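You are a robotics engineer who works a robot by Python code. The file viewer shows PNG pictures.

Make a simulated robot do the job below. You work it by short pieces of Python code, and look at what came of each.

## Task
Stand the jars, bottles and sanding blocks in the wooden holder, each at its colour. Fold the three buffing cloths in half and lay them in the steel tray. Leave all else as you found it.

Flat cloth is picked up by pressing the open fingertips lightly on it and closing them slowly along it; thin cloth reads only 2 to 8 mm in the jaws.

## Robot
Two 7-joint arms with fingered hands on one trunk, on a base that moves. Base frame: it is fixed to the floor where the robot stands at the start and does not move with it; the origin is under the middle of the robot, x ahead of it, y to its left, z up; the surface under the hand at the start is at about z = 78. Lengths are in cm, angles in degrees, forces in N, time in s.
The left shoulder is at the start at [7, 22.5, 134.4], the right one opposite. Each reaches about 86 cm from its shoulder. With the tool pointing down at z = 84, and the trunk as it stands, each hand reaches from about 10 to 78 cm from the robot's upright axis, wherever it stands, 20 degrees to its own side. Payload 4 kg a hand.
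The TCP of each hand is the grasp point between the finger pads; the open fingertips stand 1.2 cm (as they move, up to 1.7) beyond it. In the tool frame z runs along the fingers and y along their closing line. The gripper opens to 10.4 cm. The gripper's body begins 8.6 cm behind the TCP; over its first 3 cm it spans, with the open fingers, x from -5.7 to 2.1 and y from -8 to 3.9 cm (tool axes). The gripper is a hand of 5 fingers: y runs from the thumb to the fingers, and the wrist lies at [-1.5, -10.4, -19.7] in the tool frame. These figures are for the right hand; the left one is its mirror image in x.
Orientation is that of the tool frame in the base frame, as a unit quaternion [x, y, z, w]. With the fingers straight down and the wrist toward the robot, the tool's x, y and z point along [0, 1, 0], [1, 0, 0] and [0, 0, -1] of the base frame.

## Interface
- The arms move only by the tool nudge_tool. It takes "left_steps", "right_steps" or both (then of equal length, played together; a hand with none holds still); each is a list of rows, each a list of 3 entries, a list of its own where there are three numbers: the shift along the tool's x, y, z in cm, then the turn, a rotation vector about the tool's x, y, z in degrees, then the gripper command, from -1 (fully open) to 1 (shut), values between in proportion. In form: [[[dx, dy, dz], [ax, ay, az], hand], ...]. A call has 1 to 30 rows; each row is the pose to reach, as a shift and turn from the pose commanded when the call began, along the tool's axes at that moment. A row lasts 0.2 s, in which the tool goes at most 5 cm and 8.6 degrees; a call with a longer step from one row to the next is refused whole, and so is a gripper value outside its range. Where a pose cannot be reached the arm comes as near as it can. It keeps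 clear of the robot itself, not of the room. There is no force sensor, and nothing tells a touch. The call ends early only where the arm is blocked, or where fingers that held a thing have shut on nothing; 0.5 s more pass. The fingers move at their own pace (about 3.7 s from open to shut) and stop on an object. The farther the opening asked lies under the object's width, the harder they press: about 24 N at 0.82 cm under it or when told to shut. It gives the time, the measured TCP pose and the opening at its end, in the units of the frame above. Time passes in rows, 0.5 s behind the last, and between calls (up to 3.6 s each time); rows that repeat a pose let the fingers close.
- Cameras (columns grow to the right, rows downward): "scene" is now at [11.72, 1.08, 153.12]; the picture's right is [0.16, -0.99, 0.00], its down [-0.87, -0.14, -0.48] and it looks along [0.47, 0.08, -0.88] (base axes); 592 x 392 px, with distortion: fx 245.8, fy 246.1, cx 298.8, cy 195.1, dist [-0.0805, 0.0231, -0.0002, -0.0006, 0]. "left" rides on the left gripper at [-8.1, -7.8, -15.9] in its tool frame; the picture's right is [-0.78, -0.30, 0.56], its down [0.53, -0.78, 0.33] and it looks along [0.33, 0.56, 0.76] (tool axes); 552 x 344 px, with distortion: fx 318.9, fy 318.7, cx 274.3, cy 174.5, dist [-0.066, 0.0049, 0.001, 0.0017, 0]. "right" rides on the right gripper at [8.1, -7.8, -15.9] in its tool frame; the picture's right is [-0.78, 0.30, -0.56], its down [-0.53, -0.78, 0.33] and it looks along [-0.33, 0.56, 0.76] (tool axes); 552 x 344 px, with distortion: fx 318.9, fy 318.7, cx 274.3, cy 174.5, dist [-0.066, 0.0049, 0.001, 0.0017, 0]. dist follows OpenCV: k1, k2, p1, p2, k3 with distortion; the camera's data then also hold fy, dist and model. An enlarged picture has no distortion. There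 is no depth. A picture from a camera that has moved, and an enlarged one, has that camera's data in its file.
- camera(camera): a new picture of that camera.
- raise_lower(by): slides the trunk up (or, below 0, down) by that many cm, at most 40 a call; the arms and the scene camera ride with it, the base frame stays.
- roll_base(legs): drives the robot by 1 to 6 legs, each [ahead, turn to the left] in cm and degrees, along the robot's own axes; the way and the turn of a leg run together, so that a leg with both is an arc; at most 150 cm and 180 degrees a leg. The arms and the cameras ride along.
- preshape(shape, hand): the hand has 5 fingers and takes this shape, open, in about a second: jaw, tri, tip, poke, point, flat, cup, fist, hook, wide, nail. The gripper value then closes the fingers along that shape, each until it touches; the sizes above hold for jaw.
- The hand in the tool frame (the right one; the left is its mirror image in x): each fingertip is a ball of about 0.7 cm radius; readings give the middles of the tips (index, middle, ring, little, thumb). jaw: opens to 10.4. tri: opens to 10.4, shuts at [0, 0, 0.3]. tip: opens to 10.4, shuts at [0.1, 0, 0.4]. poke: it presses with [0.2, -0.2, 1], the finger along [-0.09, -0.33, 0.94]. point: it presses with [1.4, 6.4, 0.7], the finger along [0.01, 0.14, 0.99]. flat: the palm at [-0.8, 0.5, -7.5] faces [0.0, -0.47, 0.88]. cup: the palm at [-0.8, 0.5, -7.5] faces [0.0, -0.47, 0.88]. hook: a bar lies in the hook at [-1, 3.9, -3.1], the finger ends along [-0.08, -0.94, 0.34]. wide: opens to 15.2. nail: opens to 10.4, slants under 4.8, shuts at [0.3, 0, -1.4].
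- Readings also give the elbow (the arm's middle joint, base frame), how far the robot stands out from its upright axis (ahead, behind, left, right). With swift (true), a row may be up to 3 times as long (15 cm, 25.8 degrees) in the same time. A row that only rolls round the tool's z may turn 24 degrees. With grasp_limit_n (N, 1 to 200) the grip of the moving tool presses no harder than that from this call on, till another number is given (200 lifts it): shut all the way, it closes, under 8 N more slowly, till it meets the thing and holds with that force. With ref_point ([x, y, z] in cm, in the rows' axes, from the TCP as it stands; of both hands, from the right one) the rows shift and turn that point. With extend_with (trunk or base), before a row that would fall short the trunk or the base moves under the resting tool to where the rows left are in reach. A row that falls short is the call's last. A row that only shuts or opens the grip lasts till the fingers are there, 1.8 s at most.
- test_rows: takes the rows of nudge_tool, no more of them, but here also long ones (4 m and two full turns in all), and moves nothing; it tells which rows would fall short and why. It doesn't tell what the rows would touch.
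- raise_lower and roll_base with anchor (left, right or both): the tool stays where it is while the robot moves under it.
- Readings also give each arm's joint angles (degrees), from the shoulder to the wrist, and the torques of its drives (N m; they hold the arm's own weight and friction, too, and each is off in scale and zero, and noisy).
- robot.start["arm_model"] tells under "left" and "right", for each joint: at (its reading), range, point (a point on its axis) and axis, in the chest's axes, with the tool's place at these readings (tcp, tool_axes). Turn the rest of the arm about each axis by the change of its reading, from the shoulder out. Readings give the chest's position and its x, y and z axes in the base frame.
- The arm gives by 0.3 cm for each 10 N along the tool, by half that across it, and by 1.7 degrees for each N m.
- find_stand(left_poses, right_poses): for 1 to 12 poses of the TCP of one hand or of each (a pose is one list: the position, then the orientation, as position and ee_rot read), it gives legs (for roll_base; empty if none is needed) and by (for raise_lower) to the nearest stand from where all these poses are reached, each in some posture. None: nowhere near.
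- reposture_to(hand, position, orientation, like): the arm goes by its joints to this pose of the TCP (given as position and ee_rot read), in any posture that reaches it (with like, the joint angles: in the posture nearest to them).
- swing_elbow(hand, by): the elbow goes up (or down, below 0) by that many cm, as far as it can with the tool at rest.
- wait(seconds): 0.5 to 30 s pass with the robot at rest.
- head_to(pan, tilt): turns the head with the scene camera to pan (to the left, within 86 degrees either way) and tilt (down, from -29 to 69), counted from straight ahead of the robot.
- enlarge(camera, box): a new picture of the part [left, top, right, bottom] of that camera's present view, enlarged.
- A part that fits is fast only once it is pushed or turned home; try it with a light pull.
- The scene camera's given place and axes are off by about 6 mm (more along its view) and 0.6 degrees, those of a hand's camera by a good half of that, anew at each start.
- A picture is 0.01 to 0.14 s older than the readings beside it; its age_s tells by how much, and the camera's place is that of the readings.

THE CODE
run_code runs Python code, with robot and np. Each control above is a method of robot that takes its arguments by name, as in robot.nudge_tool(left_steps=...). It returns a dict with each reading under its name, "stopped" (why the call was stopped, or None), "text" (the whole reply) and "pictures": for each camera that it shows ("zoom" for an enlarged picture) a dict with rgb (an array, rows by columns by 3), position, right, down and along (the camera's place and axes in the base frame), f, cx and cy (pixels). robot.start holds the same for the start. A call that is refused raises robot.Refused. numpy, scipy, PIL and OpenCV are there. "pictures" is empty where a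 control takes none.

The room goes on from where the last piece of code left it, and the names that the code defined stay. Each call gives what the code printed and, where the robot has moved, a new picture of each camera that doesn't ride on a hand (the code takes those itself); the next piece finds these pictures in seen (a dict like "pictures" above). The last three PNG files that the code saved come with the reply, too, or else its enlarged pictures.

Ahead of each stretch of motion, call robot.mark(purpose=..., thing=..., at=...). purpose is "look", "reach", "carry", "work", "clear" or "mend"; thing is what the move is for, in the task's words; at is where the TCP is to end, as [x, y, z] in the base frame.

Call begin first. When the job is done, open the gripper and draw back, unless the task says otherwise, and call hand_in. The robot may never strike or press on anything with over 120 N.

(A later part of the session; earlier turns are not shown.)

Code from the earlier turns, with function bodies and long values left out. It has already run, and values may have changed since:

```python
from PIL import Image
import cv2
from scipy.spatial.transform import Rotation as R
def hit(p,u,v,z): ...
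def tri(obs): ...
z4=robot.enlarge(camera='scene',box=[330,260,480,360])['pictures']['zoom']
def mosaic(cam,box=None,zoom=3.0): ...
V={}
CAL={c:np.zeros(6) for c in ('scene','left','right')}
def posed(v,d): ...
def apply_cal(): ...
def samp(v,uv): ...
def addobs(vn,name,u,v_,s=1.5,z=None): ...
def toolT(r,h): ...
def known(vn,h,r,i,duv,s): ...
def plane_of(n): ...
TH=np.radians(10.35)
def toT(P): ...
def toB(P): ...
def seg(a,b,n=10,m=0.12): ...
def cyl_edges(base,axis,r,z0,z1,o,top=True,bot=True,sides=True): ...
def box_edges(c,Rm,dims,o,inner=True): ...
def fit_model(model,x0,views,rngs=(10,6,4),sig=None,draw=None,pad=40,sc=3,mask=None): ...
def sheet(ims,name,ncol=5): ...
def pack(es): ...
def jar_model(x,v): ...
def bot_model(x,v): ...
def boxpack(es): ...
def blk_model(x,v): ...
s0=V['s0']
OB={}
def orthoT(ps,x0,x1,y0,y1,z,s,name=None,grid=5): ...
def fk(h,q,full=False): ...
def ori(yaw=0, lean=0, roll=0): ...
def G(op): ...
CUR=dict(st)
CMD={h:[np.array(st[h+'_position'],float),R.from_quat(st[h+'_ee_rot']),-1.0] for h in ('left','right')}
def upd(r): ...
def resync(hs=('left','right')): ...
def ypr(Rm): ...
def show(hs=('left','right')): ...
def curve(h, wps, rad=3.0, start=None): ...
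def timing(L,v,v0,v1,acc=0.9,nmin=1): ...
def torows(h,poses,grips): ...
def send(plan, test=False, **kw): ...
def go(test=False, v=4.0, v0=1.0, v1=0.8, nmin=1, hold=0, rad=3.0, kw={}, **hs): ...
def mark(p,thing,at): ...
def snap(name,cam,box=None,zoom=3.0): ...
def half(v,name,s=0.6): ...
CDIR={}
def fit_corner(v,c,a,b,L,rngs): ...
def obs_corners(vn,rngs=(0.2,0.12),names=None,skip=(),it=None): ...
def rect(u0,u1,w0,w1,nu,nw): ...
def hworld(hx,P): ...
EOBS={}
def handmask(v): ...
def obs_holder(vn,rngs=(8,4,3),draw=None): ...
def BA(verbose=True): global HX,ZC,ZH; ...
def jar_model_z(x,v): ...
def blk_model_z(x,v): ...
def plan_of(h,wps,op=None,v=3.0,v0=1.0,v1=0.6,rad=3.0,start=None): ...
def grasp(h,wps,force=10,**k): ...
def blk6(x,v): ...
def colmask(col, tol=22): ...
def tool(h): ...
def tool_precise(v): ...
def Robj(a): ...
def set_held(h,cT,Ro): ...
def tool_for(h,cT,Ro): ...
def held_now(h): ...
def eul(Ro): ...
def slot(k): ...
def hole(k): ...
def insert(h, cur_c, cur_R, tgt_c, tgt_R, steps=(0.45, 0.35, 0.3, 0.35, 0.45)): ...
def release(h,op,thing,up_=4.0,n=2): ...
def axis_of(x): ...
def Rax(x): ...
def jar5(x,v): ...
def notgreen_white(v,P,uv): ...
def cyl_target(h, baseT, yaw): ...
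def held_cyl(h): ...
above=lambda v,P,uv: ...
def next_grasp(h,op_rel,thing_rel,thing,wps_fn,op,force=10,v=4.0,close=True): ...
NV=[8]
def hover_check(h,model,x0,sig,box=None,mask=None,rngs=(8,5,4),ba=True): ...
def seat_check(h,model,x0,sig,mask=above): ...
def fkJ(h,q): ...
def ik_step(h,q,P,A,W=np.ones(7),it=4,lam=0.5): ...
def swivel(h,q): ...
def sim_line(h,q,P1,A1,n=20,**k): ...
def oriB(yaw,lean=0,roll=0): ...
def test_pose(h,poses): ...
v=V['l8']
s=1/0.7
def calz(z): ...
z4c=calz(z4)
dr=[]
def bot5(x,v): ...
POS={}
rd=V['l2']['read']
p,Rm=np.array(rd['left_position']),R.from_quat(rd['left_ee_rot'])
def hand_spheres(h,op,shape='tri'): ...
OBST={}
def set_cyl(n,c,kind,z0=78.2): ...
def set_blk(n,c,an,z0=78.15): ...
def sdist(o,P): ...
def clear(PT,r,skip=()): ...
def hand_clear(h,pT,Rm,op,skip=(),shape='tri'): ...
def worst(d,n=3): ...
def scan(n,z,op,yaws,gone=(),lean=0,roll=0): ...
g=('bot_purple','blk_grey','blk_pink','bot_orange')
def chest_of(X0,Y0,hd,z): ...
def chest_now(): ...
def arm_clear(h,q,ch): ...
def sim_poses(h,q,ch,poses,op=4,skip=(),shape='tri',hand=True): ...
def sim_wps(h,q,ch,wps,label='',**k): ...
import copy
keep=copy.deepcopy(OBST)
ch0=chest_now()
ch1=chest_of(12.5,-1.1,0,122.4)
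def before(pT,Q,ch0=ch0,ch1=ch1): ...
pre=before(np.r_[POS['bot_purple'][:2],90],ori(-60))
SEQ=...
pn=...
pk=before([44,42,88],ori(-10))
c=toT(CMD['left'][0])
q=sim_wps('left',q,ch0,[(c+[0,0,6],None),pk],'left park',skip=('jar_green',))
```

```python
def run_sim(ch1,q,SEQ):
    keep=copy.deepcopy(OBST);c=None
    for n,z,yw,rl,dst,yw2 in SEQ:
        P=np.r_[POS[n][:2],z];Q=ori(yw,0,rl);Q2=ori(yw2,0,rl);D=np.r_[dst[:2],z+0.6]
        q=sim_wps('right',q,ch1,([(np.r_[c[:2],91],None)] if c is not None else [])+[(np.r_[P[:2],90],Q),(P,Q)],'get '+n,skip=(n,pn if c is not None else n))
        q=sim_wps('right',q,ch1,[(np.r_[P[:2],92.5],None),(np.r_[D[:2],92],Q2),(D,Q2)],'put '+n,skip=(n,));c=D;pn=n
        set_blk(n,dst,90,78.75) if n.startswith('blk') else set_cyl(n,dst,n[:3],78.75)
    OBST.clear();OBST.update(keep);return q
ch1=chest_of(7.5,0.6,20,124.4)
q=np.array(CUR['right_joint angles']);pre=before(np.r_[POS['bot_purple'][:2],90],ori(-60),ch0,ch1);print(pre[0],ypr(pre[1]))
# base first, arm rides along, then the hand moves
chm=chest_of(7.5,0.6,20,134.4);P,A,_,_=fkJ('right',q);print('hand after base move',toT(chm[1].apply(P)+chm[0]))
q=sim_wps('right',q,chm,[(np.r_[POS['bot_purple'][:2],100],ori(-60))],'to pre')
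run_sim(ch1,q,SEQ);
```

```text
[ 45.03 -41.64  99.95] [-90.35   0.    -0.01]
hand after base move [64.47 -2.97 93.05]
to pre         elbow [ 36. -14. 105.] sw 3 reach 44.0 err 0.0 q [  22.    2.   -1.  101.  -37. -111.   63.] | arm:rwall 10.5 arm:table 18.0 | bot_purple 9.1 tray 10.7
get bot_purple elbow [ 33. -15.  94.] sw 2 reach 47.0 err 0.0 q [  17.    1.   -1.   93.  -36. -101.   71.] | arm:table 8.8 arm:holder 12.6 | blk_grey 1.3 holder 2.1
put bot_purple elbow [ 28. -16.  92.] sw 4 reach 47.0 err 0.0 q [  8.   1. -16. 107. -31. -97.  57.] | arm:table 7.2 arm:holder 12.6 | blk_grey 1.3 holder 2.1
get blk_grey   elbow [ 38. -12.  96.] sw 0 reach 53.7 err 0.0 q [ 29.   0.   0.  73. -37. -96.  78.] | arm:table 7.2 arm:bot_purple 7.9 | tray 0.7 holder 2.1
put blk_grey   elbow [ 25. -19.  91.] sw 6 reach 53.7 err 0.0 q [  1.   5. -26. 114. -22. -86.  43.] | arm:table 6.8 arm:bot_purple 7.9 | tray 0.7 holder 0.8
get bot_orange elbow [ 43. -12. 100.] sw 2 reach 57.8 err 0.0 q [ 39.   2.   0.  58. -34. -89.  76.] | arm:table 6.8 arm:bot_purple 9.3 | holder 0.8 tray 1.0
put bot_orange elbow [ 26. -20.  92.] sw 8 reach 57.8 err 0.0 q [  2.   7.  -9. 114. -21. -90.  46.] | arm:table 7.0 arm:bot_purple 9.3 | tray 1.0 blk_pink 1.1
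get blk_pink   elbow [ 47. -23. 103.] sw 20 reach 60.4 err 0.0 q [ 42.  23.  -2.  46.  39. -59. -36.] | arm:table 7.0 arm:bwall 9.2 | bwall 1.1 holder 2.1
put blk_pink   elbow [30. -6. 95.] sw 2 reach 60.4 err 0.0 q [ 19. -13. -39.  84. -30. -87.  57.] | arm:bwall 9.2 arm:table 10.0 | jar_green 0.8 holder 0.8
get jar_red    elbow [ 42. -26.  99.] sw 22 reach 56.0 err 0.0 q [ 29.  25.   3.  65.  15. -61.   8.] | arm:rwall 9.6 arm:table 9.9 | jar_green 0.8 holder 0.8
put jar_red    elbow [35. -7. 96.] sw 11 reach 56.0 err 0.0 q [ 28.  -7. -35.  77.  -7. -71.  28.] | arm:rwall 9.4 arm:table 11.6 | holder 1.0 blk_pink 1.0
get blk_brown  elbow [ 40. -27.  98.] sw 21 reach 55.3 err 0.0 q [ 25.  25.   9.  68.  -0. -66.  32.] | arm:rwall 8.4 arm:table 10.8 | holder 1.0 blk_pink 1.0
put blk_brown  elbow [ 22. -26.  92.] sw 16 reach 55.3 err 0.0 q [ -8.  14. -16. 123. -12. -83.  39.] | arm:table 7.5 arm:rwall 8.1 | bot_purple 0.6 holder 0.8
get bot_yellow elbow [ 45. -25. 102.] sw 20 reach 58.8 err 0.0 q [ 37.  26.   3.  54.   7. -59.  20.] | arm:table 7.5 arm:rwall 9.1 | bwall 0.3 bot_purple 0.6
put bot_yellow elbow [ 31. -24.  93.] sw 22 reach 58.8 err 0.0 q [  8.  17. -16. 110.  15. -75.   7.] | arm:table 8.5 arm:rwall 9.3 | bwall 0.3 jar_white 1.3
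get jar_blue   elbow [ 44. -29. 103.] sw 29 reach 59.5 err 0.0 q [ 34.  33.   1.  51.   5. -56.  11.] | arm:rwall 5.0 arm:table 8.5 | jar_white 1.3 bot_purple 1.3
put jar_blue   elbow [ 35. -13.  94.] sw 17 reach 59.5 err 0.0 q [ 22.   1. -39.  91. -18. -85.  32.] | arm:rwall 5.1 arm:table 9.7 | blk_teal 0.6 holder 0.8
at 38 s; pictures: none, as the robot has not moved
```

```python
pk=before([34,38,88],ori(5),ch0,ch1);print(pk[0],ypr(pk[1]));c=toT(CMD['left'][0])
q=sim_wps('left',np.array(CUR['left_joint angles']),ch0,[(c+[0,0,6],None),pk],'left park',skip=('jar_green',));print(arm_clear('left',q,ch1)[1:])
release('left',4.5,'green jar')
mark('clear','green jar',pk[0])
go(left=[(c+[0,0,6.5],None),pk],v=4,v0=0.8,v1=1.0);show()
mark('reach','purple bottle',[64.5,-3,93])
r=robot.roll_base(legs=[[7.5,30]]);upd(r);resync();print(r['text']);show()
```

```text
[41.79 18.89 97.95] [-25.35  -0.01  -0.01]
left park      elbow [ 10.  44. 111.] sw 53 reach 51.4 err 0.0 q [-18.  43.  -2. 136.  31. -70.  17.] | arm:blk_teal 15.2 arm:jar_green 15.7 | holder 1.0 blk_teal 2.9
(array([ -6.43,  43.43, 100.81]), np.float64(27.916216068314313))
left T [41.78 18.88 97.99] yaw/lean/roll [-25.46   0.32   0.04] err [-0.01 -0.01  0.04] open 4.48 elbowT [  9.73  44.37 111.1 ] q [-17.9, 44.2, -2.3, 135.8, 31.0, -69.3, 18.1]
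right T [ 47.38 -31.86  93.  ] yaw/lean/roll [-10.35  -0.     0.  ] err [-0.01  0.    0.  ] open 10.37 elbowT [  7.34 -34.38 103.5 ] q [8.2, 18.3, -11.7, 107.6, 10.3, -75.4, 16.8]
t 42.2 chest [  0.    0.  134.3] stopped None
clock: 44.2
left_position: [26.96, 43.15, 98.01]
left_ee_rot: [0.611, 0.792, 0.002, 0.002]
left_opening: 4.48
left_shape: tri
left_fingertips: [[-0.9, 2.97, 0.33], [0.8, 2.97, 0.35], [2.49, -0.66, -5.57], [3.66, -0.83, -6.24], [-0.04, -3.15, 0.25]]
left_joint angles: [-17.8, 44.2, -2.4, 135.9, 31.0, -69.4, 18.2]
left_joint torques: [4.01, 7.74, 5.3, 6.12, -0.28, 0.72, -0.2]
left_elbow: [-13.9, 42.2, 111.1]
right_position: [63.92, 7.95, 93.0]
right_ee_rot: [0.502, 0.865, 0.0, 0.0]
right_opening: 10.37
right_shape: jaw
right_fingertips: [[0.68, 5.85, 0.37], [-1.11, 5.93, 0.39], [-2.76, 5.96, -0.04], [-4.33, 5.71, -1.8], [-0.04, -5.91, 0.18]]
right_joint angles: [8.2, 18.3, -11.7, 107.5, 10.3, -75.4, 16.8]
right_joint torques: [9.35, 3.17, 2.45, 5.37, -0.15, 0.81, -0.03]
right_elbow: [34.9, -19.7, 103.5]
trunk travel left (down, up): [-83.8, 10.2]
robot x, y, heading: [7.17, 1.87, 29.8]
stands out: [60.0, 27.0, 53.0, 39.0]
chest position: [7.13, 1.83, 134.3]
chest axes: [[0.8685, 0.4956, 0.0003], [-0.4956, 0.8685, 0.0002], [-0.0002, -0.0003, 1.0]]
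head pan, tilt: [9.2, 61.4]
left T [34.27 37.6  98.01] yaw/lean/roll [ 4.35  0.32 -0.04] err [0. 0. 0.] open 4.48 elbowT [ -6.09  44.01 111.1 ] q [-17.8, 44.2, -2.4, 135.9, 31.0, -69.4, 18.2]
right T [64.31 -3.66 93.  ] yaw/lean/roll [19.39 -0.    0.  ] err [0. 0. 0.] open 10.37 elbowT [ 30.79 -25.65 103.5 ] q [8.2, 18.3, -11.7, 107.5, 10.3, -75.4, 16.8]
t 44.2 chest [  7.34   0.52 134.3 ] stopped None
at 44 s; pictures: scene
```

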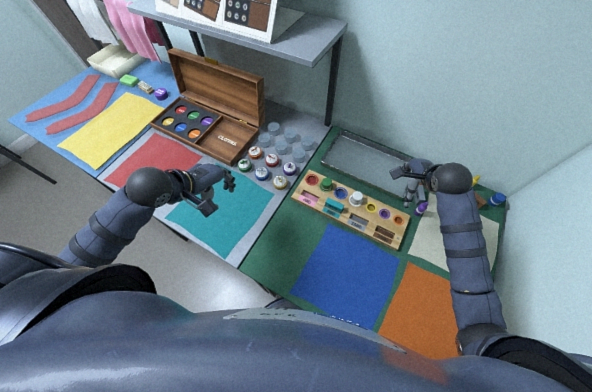

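```python
mark('reach','purple bottle',np.r_[POS['bot_purple'][:2],82.6])
r=robot.head_to(pan=-26,tilt=50);upd(r)
r=robot.preshape(shape='tri',hand='right');upd(r);CMD['right'][2]=-1.0
r=robot.raise_lower(by=-10,anchor='right');upd(r);resync();show()
snap('r10','right');snap('s10','scene',[130,110,470,340],4.5)
obs_holder('r10',rngs=(14,8,4,3),draw='a.png');obs_holder('s10',rngs=(14,8,4,3),draw='b.png')
```

```text
left T [34.33 37.63 88.01] yaw/lean/roll [ 4.19  0.16 -0.02] err [0. 0. 0.] open 4.48 elbowT [ -6.11  43.91 101.1 ] q [-17.7, 44.1, -2.4, 135.8, 31.0, -69.4, 18.1]
right T [64.34 -3.65 93.04] yaw/lean/roll [19.39 -0.    0.  ] err [0. 0. 0.] open 10.21 elbowT [ 35.33 -24.75  95.  ] q [16.9, 19.3, -9.9, 117.1, 14.3, -93.1, 17.3]
t 48.7 chest [  7.37   0.56 124.35] stopped None
r10 holder pts 124 rms 0.23 shift px 1.4
s10 holder pts 290 rms 0.17 shift px 0.5
at 49 s; pictures: scene, a.png, b.png
```

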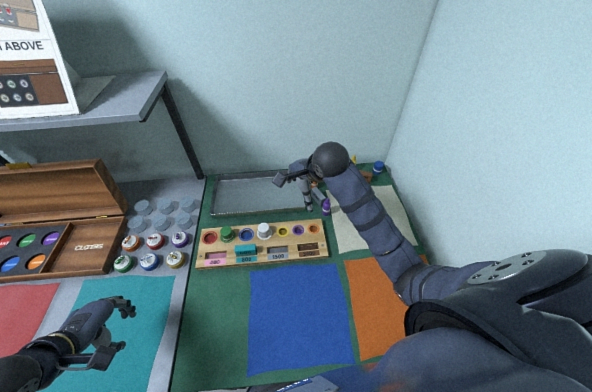

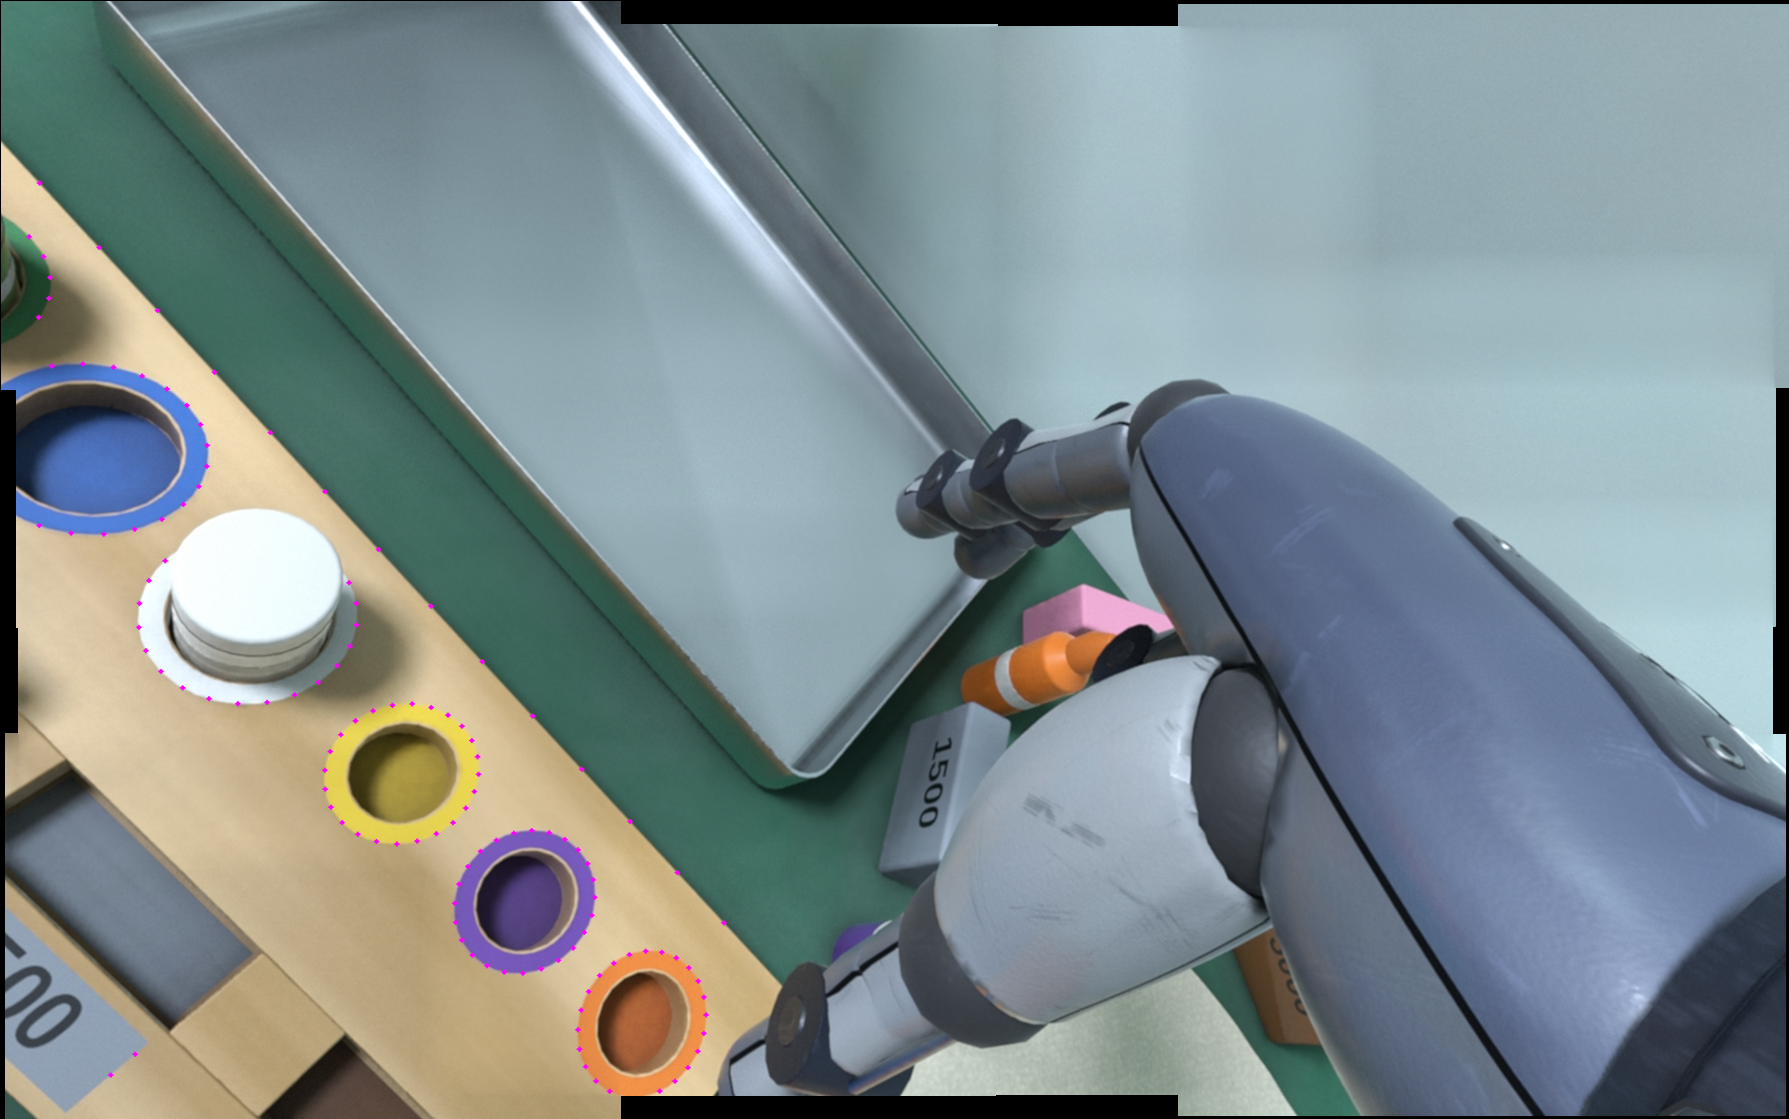

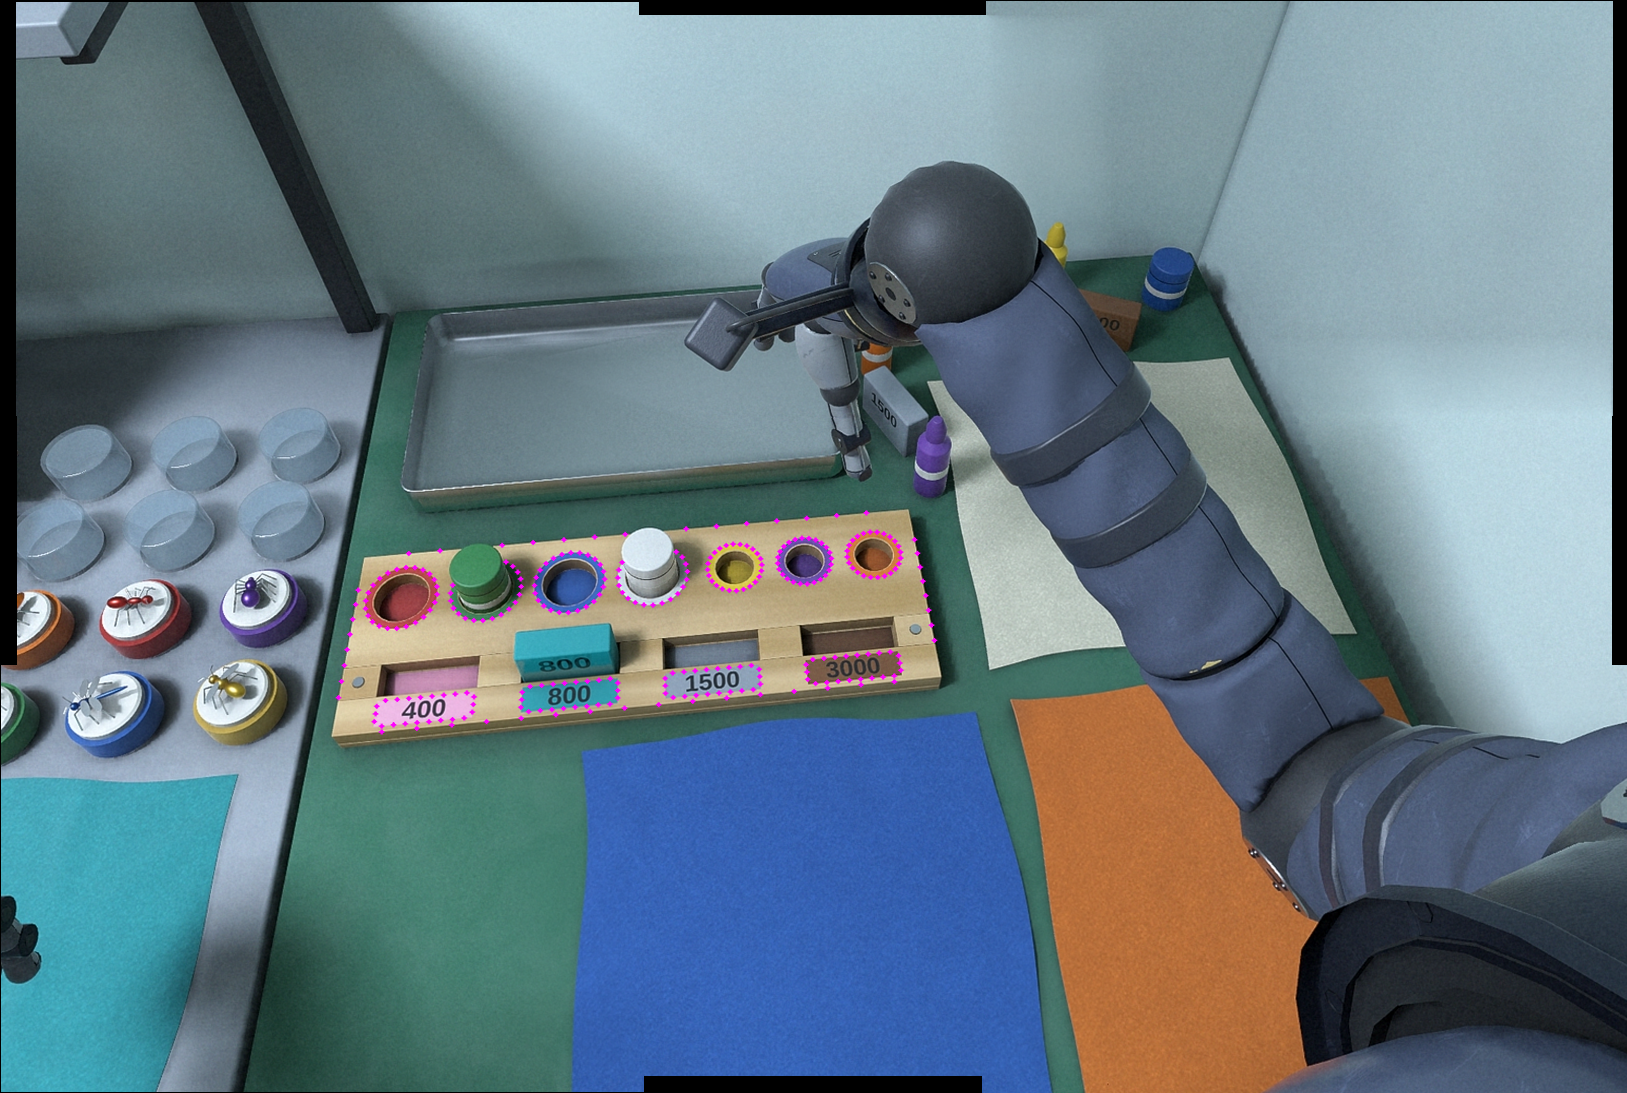

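```python
BA(['r10','s10'])
P=POS['bot_purple'];w=[(np.r_[P[:2],89.5],ori(-60))]
sim_wps('right',np.array(CUR['right_joint angles']),chest_now(),w,'hover',op=7);go(test=True,right=w)
go(right=w,right_op=4.0,v=4.2);show(['right'])
snap('r11','right');obs_holder('r11');BA(['r11'])
dr=[];x,q=fit_model(bot5,P,[V['r11'],V['s10'],V['l0']],draw=dr,sig=[.5,.5,.01,.02,.02]);print(P,x,q);POS['bot_purple']=x
sheet(dr,'a.png',3);half(V['r11'],'b.png',0.7)
```

```text
holder T [57.76  8.55 79.97] yaw 10.40 scale 0.9997 +- [0.05 0.04 0.09 0.07] ZC 78.27
scene [ 0.05 -0.82 -0.44  0.37 -0.5  -0.23] +- [0.07 0.08 0.07 0.13 0.1  0.1 ]
left [-0.32 -0.01  0.42 -0.35  0.18 -0.37] +- [0.05 0.05 0.06 0.05 0.05 0.08]
right [-0.19 -0.01  0.06  0.03 -0.05  0.38] +- [0.16 0.17 0.09 0.09 0.08 0.11]
r10 edge 124 rms 0.23 [ 0.01 -0.    0.01  0.01 -0.   -0.01]
s10 edge 290 rms 0.19 [-0.02  0.   -0.02 -0.01  0.01  0.05]
hover          elbow [ 36. -16.  95.] sw 7 reach 44.5 err 0.0 q [  23.    5.   -5.   99.  -32. -112.   67.] | arm:table 9.3 arm:rwall 11.2 | bot_purple 3.3 blk_grey 6.8
17 rows: ['every row is in reach']
right T [ 67.38 -12.61  89.46] yaw/lean/roll [-60.11  -0.25  -0.03] err [-0.   -0.01 -0.04] open 3.94 elbowT [ 36.09 -16.15  94.7 ] q [22.8, 5.2, -5.0, 99.4, -32.5, -112.6, 67.1]
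t 52.5 chest [  7.38   0.57 124.26] stopped None
r11 holder not seen
holder T [57.76  8.55 79.97] yaw 10.40 scale 0.9997 +- [0.05 0.04 0.09 0.07] ZC 78.27
scene [ 0.05 -0.82 -0.44  0.37 -0.5  -0.23] +- [0.07 0.08 0.07 0.13 0.1  0.1 ]
left [-0.32 -0.01  0.42 -0.35  0.18 -0.37] +- [0.05 0.05 0.06 0.05 0.05 0.08]
right [-0.19 -0.01  0.06  0.03 -0.05  0.38] +- [0.16 0.17 0.09 0.09 0.08 0.11]
[ 67.38 -12.6   78.25   0.     0.  ] [ 67.43 -12.61  78.11   0.     0.  ] 0.6492146596858639
at 53 s; pictures: scene, a.png, b.png
```

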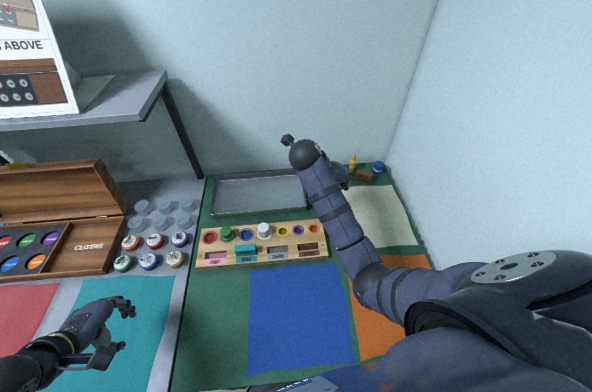

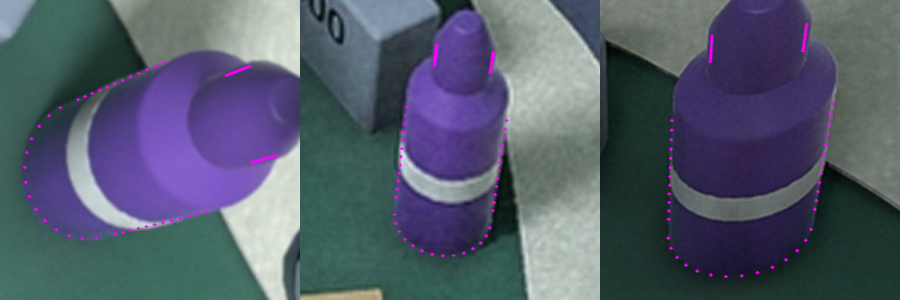

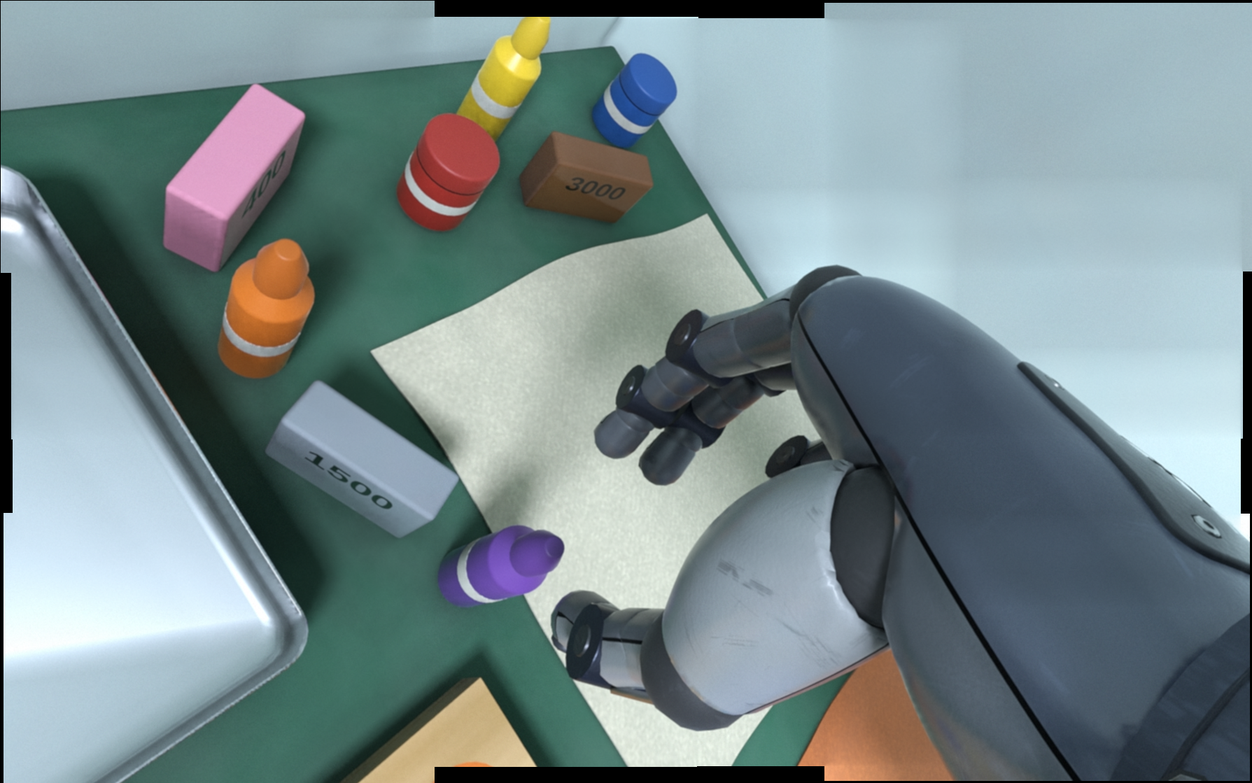

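```python
addobs('r11','wc_fl',370.5/.7,351.5/.7,2.5);addobs('r11','wc_fr',707/.7,213.5/.7,2.5)
for vn in ('r11','s10'):
    it=[];obs_corners(vn,names=[n for n in CDIR if n[1]=='c'],rngs=(0.3,0.2))
BA(['r11','s10'])
def near_arc(base,axis,r,z,o,n=14):
    return cyl_edges(base,axis,r,z,z+1,o,top=False,sides=False)
def botm(x,v,D):
    b=toB(x[:3]);a=axis_of(x);o=v['position']
    return pack(cyl_edges(b,a,D[0],0.1,4.9,o,top=False)+near_arc(b,a,D[0]+.02,D[1],o)+near_arc(b,a,D[0]+.02,D[2],o)+cyl_edges(b,a,D[3],6.1,6.9,o,top=False,bot=False))
dr=[]
for n in ('bot_orange','bot_purple'):
    x,q=fit_model(lambda x,v:botm(np.r_[x[:3],0,0],v,x[3:]),np.r_[POS[n][:2],78.2,1.2,2.1,2.9,0.7],[V['r11'],V['l0'],V['l1']],draw=dr,rngs=(10,6,4,3));print(n,x,q)
sheet(dr,'a.png',3)
```

```text
r11 2 corners
s10 0 corners
holder T [57.78  8.55 79.94] yaw 10.42 scale 0.9998 +- [0.04 0.03 0.08 0.07] ZC 78.22
scene [ 0.05 -0.82 -0.45  0.37 -0.5  -0.2 ] +- [0.07 0.08 0.06 0.13 0.1  0.09]
left [-0.34 -0.02  0.4  -0.34  0.18 -0.34] +- [0.05 0.04 0.06 0.05 0.04 0.07]
right [-0.19 -0.03  0.06  0.05 -0.05  0.43] +- [0.15 0.15 0.09 0.08 0.08 0.09]
r11 pts 2 max 0.7  [-0.01  0.01  0.    0.01  0.01  0.01]
s10 edge 290 rms 0.20 [-0.02  0.   -0.02 -0.01  0.01  0.05]
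bot_orange [ 79.29 -10.29  78.16   1.2    2.29   3.16   0.72] 0.9534883720930233
bot_purple [ 67.43 -12.58  78.18   1.19   2.3    3.16   0.71] 0.9592592592592593
at 53 s; pictures: a.png
```

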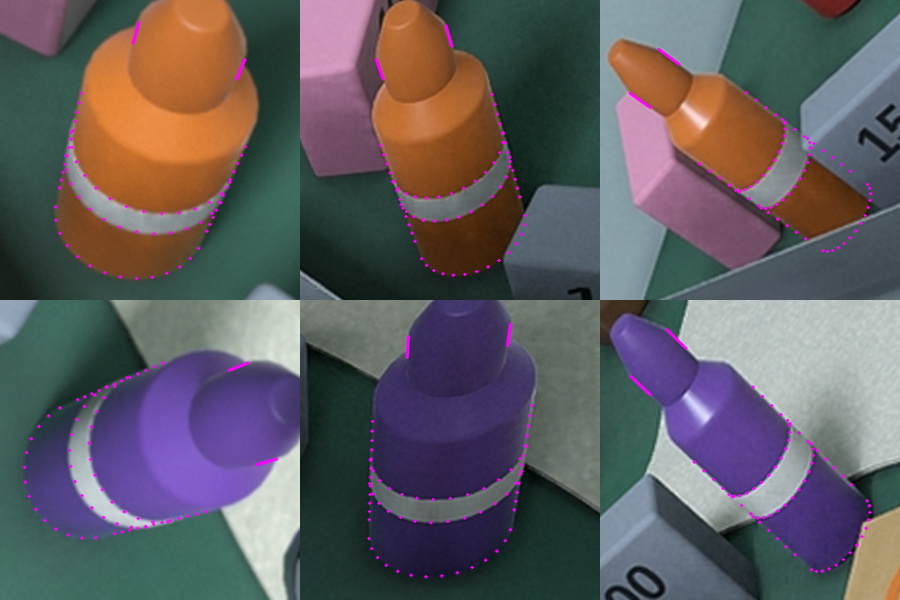

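```python
def bot5(x,v): return botm(x,v,[1.2,2.3,3.16,0.72])
dr=[]
def jarm(x,v,D):
    b=toB(x[:3]);a=axis_of(x);o=v['position']
    return pack(cyl_edges(b,a,1.7,0.1,D[0],o,top=1)+near_arc(b,a,1.72,D[1],o)+near_arc(b,a,1.72,D[2],o)+near_arc(b,a,1.68,D[3],o))
x,q=fit_model(lambda x,v:jarm(np.r_[x[:3],0,0],v,x[3:]),np.r_[POS['jar_red'][:2],78.2,4.2,1.35,2.05,3.05],[V['r11'],V['l1'],s0],draw=dr,rngs=(8,6,4,3));print(x,q);JD=x[3:].copy();ZJ=x[2]
def jar5(x,v): return jarm(x,v,JD)
for n,vs in [('jar_red',['r11','s0']),('jar_blue',['r11','s0','r0'])]:
    POS[n],q=fit_model(jar5,np.r_[POS[n][:2],ZJ,0,0],[V[k] for k in vs],draw=dr,sig=[.5,.5,.02,.02,.02]);print(n,POS[n],q)
for n,vs in [('bot_purple',['r11','l0','l1']),('bot_orange',['r11','l0','l1']),('bot_yellow',['r11','s0'])]:
    POS[n],q=fit_model(bot5,np.r_[POS[n][:2],78.17,0,0],[V[k] for k in vs],draw=dr if n=='bot_yellow' else None,sig=[.5,.5,.02,.02,.02]);print(n,POS[n],q)
for n,vs in [('blk_grey',['r11','l0']),('blk_pink',['r11','s0']),('blk_brown',['r11','s0'])]:
    POS[n],q=fit_model(blk6,np.r_[POS[n][:2],80.05,POS[n][3],0,0],[V[k] for k in vs],draw=dr,sig=[.5,.5,.2,5,.02,.02]);print(n,POS[n],q)
sheet(dr,'a.png',6)
```

```text
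[ 83.2  -20.91  78.19   4.2    1.48   2.14   3.08] 0.9409722222222222
jar_red [ 83.22 -20.93  78.15  -0.     0.  ] 0.8781725888324873
jar_blue [ 84.98 -35.82  78.17   0.     0.  ] 0.8907849829351536
bot_purple [ 67.43 -12.59  78.18   0.     0.  ] 0.8909090909090909
bot_orange [ 79.28 -10.28  78.15  -0.    -0.  ] 0.8773234200743495
bot_yellow [ 86.54 -25.9   78.17   0.     0.  ] 0.9942196531791907
blk_grey [ 73.26 -10.8   80.    25.17  -0.    -0.01] 0.8562874251497006
blk_pink [ 85.08 -12.41  80.   126.14   0.    -0.  ] 0.7837837837837838
blk_brown [ 81.18 -28.86  80.07  65.1    0.    -0.  ] 0.8709677419354839
at 53 s; pictures: a.png
```

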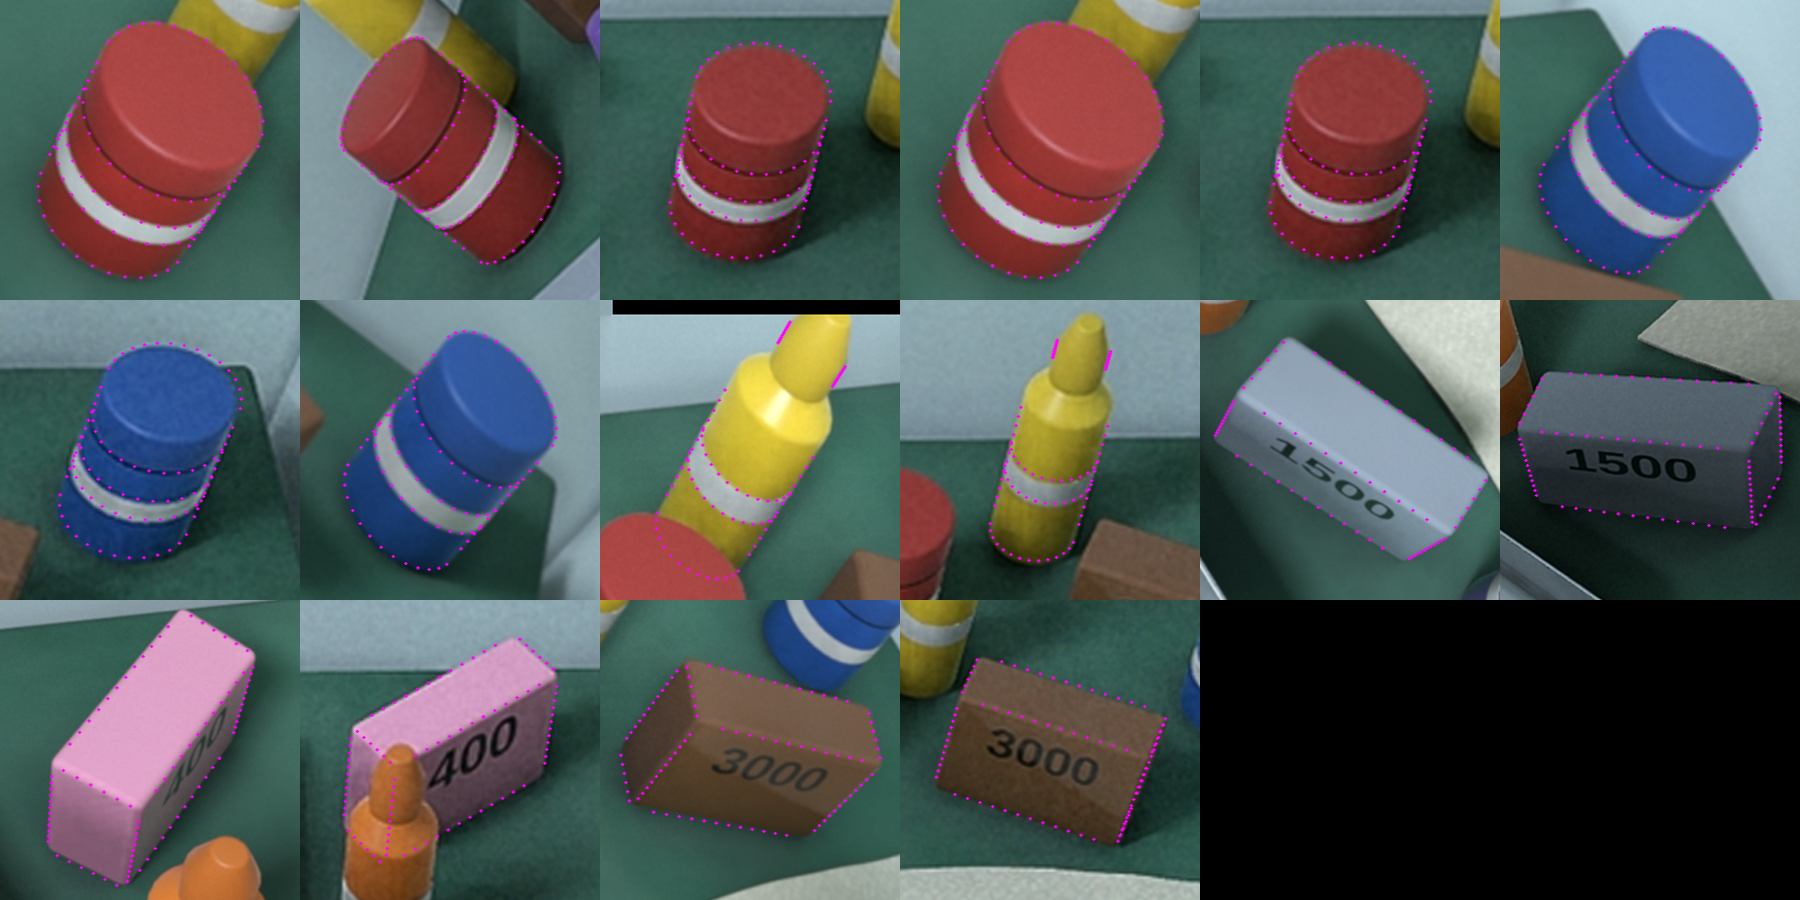

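```python
P=POS['bot_purple'];mark('reach','purple bottle',np.r_[P[:2],82.5])
grasp('right',[(np.r_[P[:2],82.5],ori(-60))],force=9)
def inhand(h,model,x0,sig,mask=None,extra=()):
    NV[0]+=1;a=h[0]+str(NV[0]);snap(a,h);obs_holder(a)
    dr=[];x,q=fit_model(model,x0,[V[a]]+list(extra),rngs=(12,7,4),draw=dr,sig=sig,mask=mask);print('before',np.array(x0),'\nnow   ',x,'q %.2f'%q);sheet(dr,'a.png',len(dr));half(V[a],'b.png',0.6);return x
x=inhand('right',bot5,P,[.3,.3,.02,3,3])
```

```text
right T [ 67.42 -12.55  82.47] yaw/lean/roll [-60.11  -0.15  -0.07] err [-0.01  0.04 -0.03] open 1.57 elbowT [ 33.62 -16.31  93.6 ] q [18.2, 3.9, -4.3, 92.0, -32.2, -102.3, 73.2]
t 56.1 chest [  7.37   0.57 124.26] stopped None
[[0.84, 1.21, 0.43], [-0.95, 1.38, 0.42], [-2.52, -0.7, -5.97], [-3.65, -0.74, -6.75], [-0.06, -1.89, 0.29]]
r10 holder not seen
before [ 67.43 -12.59  78.18   0.     0.  ] 
now    [ 67.35 -12.49  78.17   0.02  -0.36] q 0.86
at 56 s; pictures: scene, a.png, b.png
```

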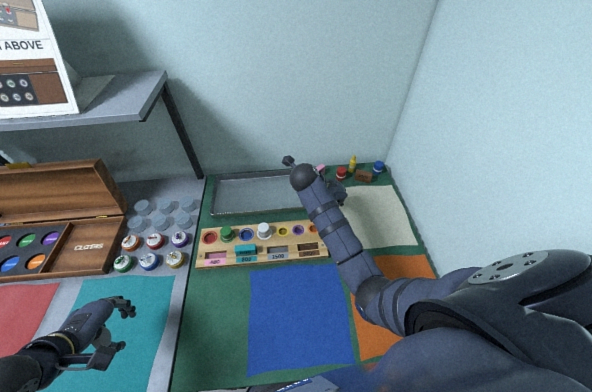

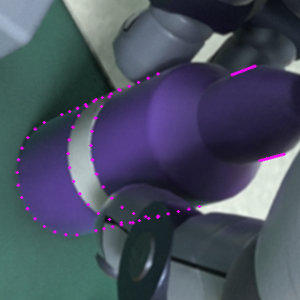

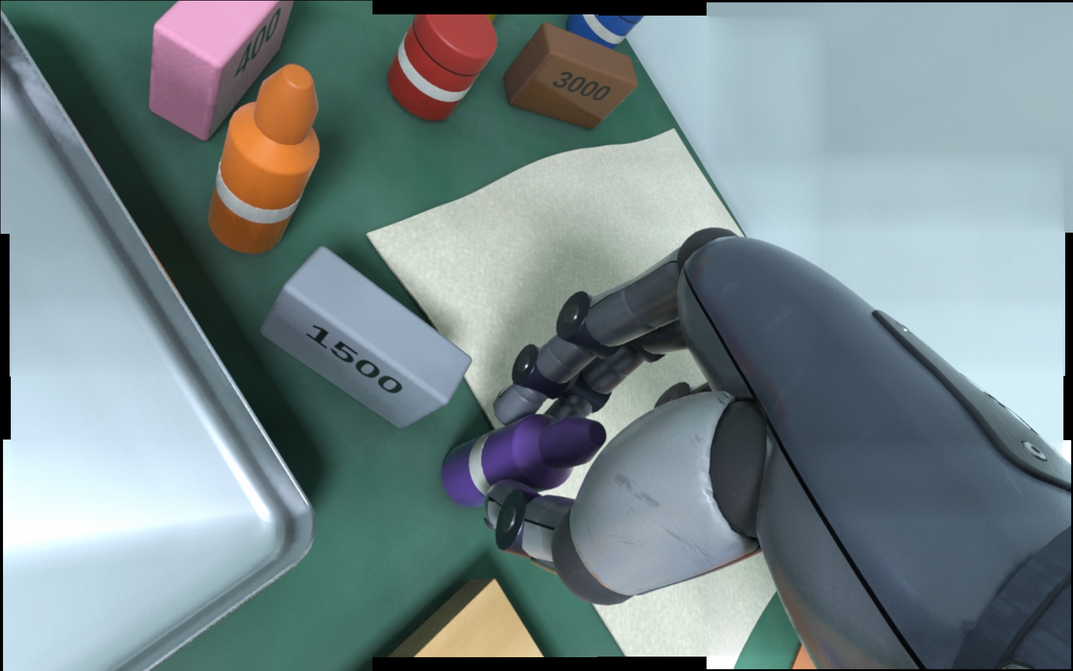

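```python
EOBS.pop('r10');NV[0]=20
def carry_cyl(h,thing,key,yaw,lift=6.0,v=3.6,mid=None,over=4.2):
    p,Rm=cyl_target(h,hole(key)+[0,0,0.7],yaw);c=toT(CMD[h][0]);w=[(c+[0,0,lift],None)]+(mid or [])+[(p+[0,0,over],Rm,2.2),(p,Rm)]
    sim_wps(h,np.array(CUR[h+'_joint angles']),chest_now(),w,'carry',op=CUR[h+'_opening'],skip=[k for k in OBST if k.endswith(key) and not k.startswith('blk')])
    mark('carry',thing,p-[0,0,1.9]);r=go(**{h:w},v=v,v0=0.7,v1=0.6);show([h])
set_held('right',x[:3],Rax(x*[1,1,1,.7,.7]))
carry_cyl('right','purple bottle','purple',-10,lift=5.0,over=2.8)
x=hover_check('right',bot5,held_cyl('right'),[.3,.3,.05,2,2],ba=2);print(hole('purple'))
```

```text
in hand [-0.03 -0.08  4.3 ]
carry          elbow [ 29. -21.  92.] sw 14 reach 47.4 err 0.0 q [  8.  10. -18. 114. -15. -92.  45.] | arm:table 7.5 arm:holder 12.5 | blk_grey 1.2 holder 2.6
right T [60.84 -2.58 84.9 ] yaw/lean/roll [-10.35  -0.    -0.32] err [-0.03  0.03 -0.04] open 1.54 elbowT [ 30.15 -22.48  92.7 ] q [8.9, 13.1, -20.9, 113.3, -13.4, -93.3, 48.6]
t 59.7 chest [  7.36   0.58 124.32] stopped None
r21 holder pts 75 rms 0.39 shift px 1.4
s21 holder pts 174 rms 0.22 shift px 0.8
holder T [57.77  8.56 79.94] yaw 10.41 scale 0.9998 +- [0.05 0.04 0.08 0.07] ZC 78.23
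scene [ 0.05 -0.81 -0.45  0.35 -0.5  -0.19] +- [0.06 0.08 0.06 0.12 0.1  0.09]
left [-0.33 -0.01  0.41 -0.33  0.18 -0.34] +- [0.05 0.04 0.05 0.05 0.04 0.07]
right [-0.25  0.02  0.04  0.05 -0.06  0.41] +- [0.15 0.14 0.1  0.08 0.07 0.09]
r21 edge 75 rms 0.39 [-0.    0.   -0.    0.01  0.01 -0.01]
s21 edge 174 rms 0.28 [-0.02 -0.   -0.01 -0.01  0.    0.04]
expected [60.75 -2.62 80.6   0.1   0.13] 
measured [60.67 -2.76 80.64  0.7   1.3 ] q 0.79
[60.78 -2.64 79.94]
at 60 s; pictures: scene, a.png, b.png
```

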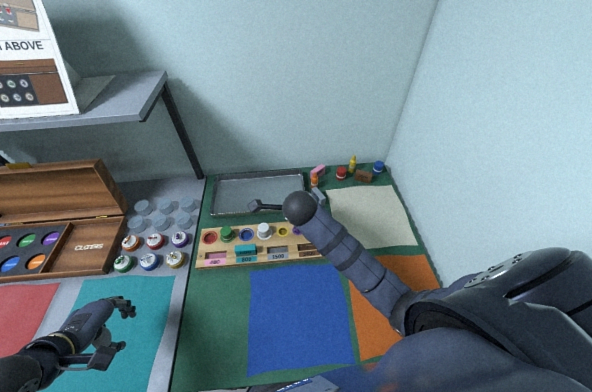

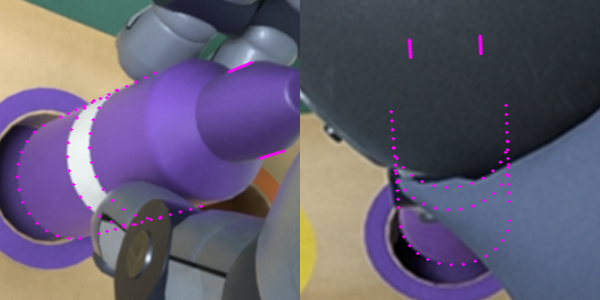

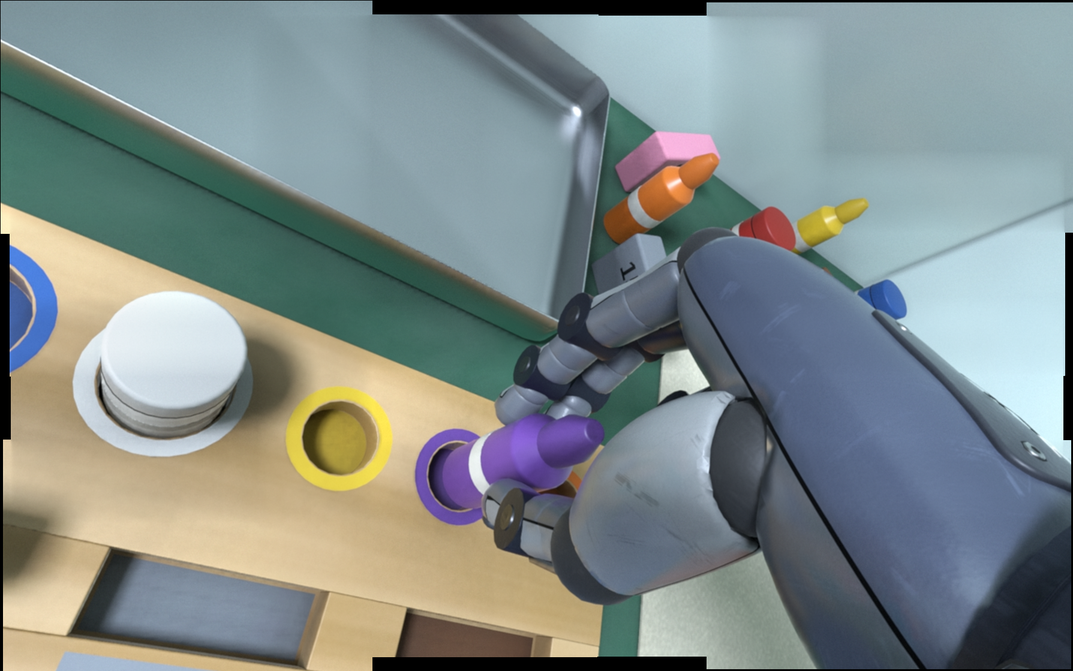

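```python
dr=[]
for zs in (.01,.3):
    x1,q=fit_model(bot5,held_cyl('right'),[V['r21']],rngs=(8,5,3),draw=dr,sig=[.3,.3,zs,3,3]);print(x1,q)
x2,q=fit_model(bot5,x1,[V['r21'],V['s21']],rngs=(5,3),draw=dr,sig=[.3,.3,.1,3,3],mask=lambda v,P,uv:(P[:,2]<81.2)|(v['cam']!='scene'));print(x2,q)
sheet(dr,'a.png',4)
```

```text
[60.68 -2.78 80.6   0.73  1.23] 0.9647058823529412
[60.71 -2.83 80.47  0.75  1.18] 0.9534883720930233
[60.7  -2.8  80.54  0.74  1.18] 0.9583333333333334
at 60 s; pictures: a.png
```

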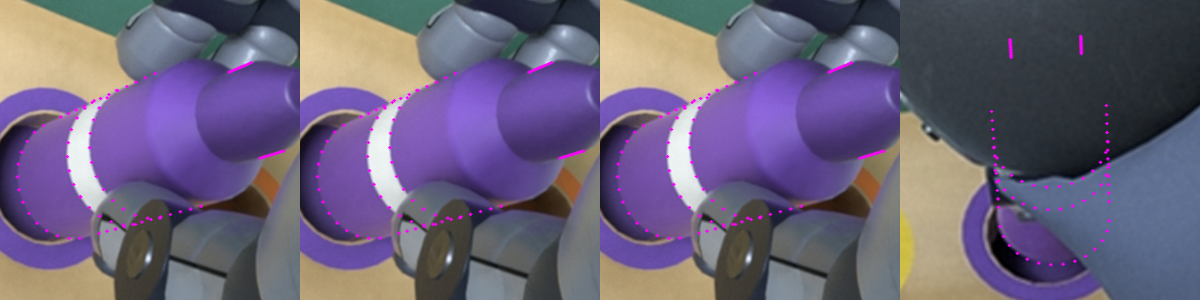

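```python
r=insert('right',x2[:3],Rax(x2),hole('purple')+[0,0,-1.17],R.identity())
def seat1(h,model,x0,sig,mask=above):
    V['ta']=mosaic(h,[200,120,480,330] if h=='left' else [72,120,352,330]);apply_cal()
    dr=[];x,q=fit_model(model,x0,[V['ta']],rngs=(8,5,4),draw=dr,sig=sig,mask=mask);print('seat expected',np.array(x0),'\nmeasured',x,'q %.2f'%q)
    a=cv2.resize(V['ta']['rgb'],None,fx=0.7,fy=0.7);d=cv2.resize(dr[0],(a.shape[0],a.shape[0]));Image.fromarray(np.hstack([d,a])).save('a.png');return x
seat1('right',bot5,np.r_[hole('purple')+[0,0,-1.17],0,0],[.3,.3,.3,2,2]);
```

```text
right T [60.89 -2.59 83.1 ] yaw/lean/roll [-10.02   0.73   0.89] err [-0.01 -0.06 -0.08] open 1.54 elbowT [ 29.04 -22.99  92.5 ] q [6.7, 13.4, -20.8, 111.8, -13.6, -88.6, 50.0]
t 61.2 chest [  7.37   0.56 124.32] stopped None
seat expected [60.78 -2.64 78.77  0.    0.  ] 
measured [60.84 -2.73 78.65 -0.01 -0.33] q 0.88
at 61 s; pictures: scene, a.png
```

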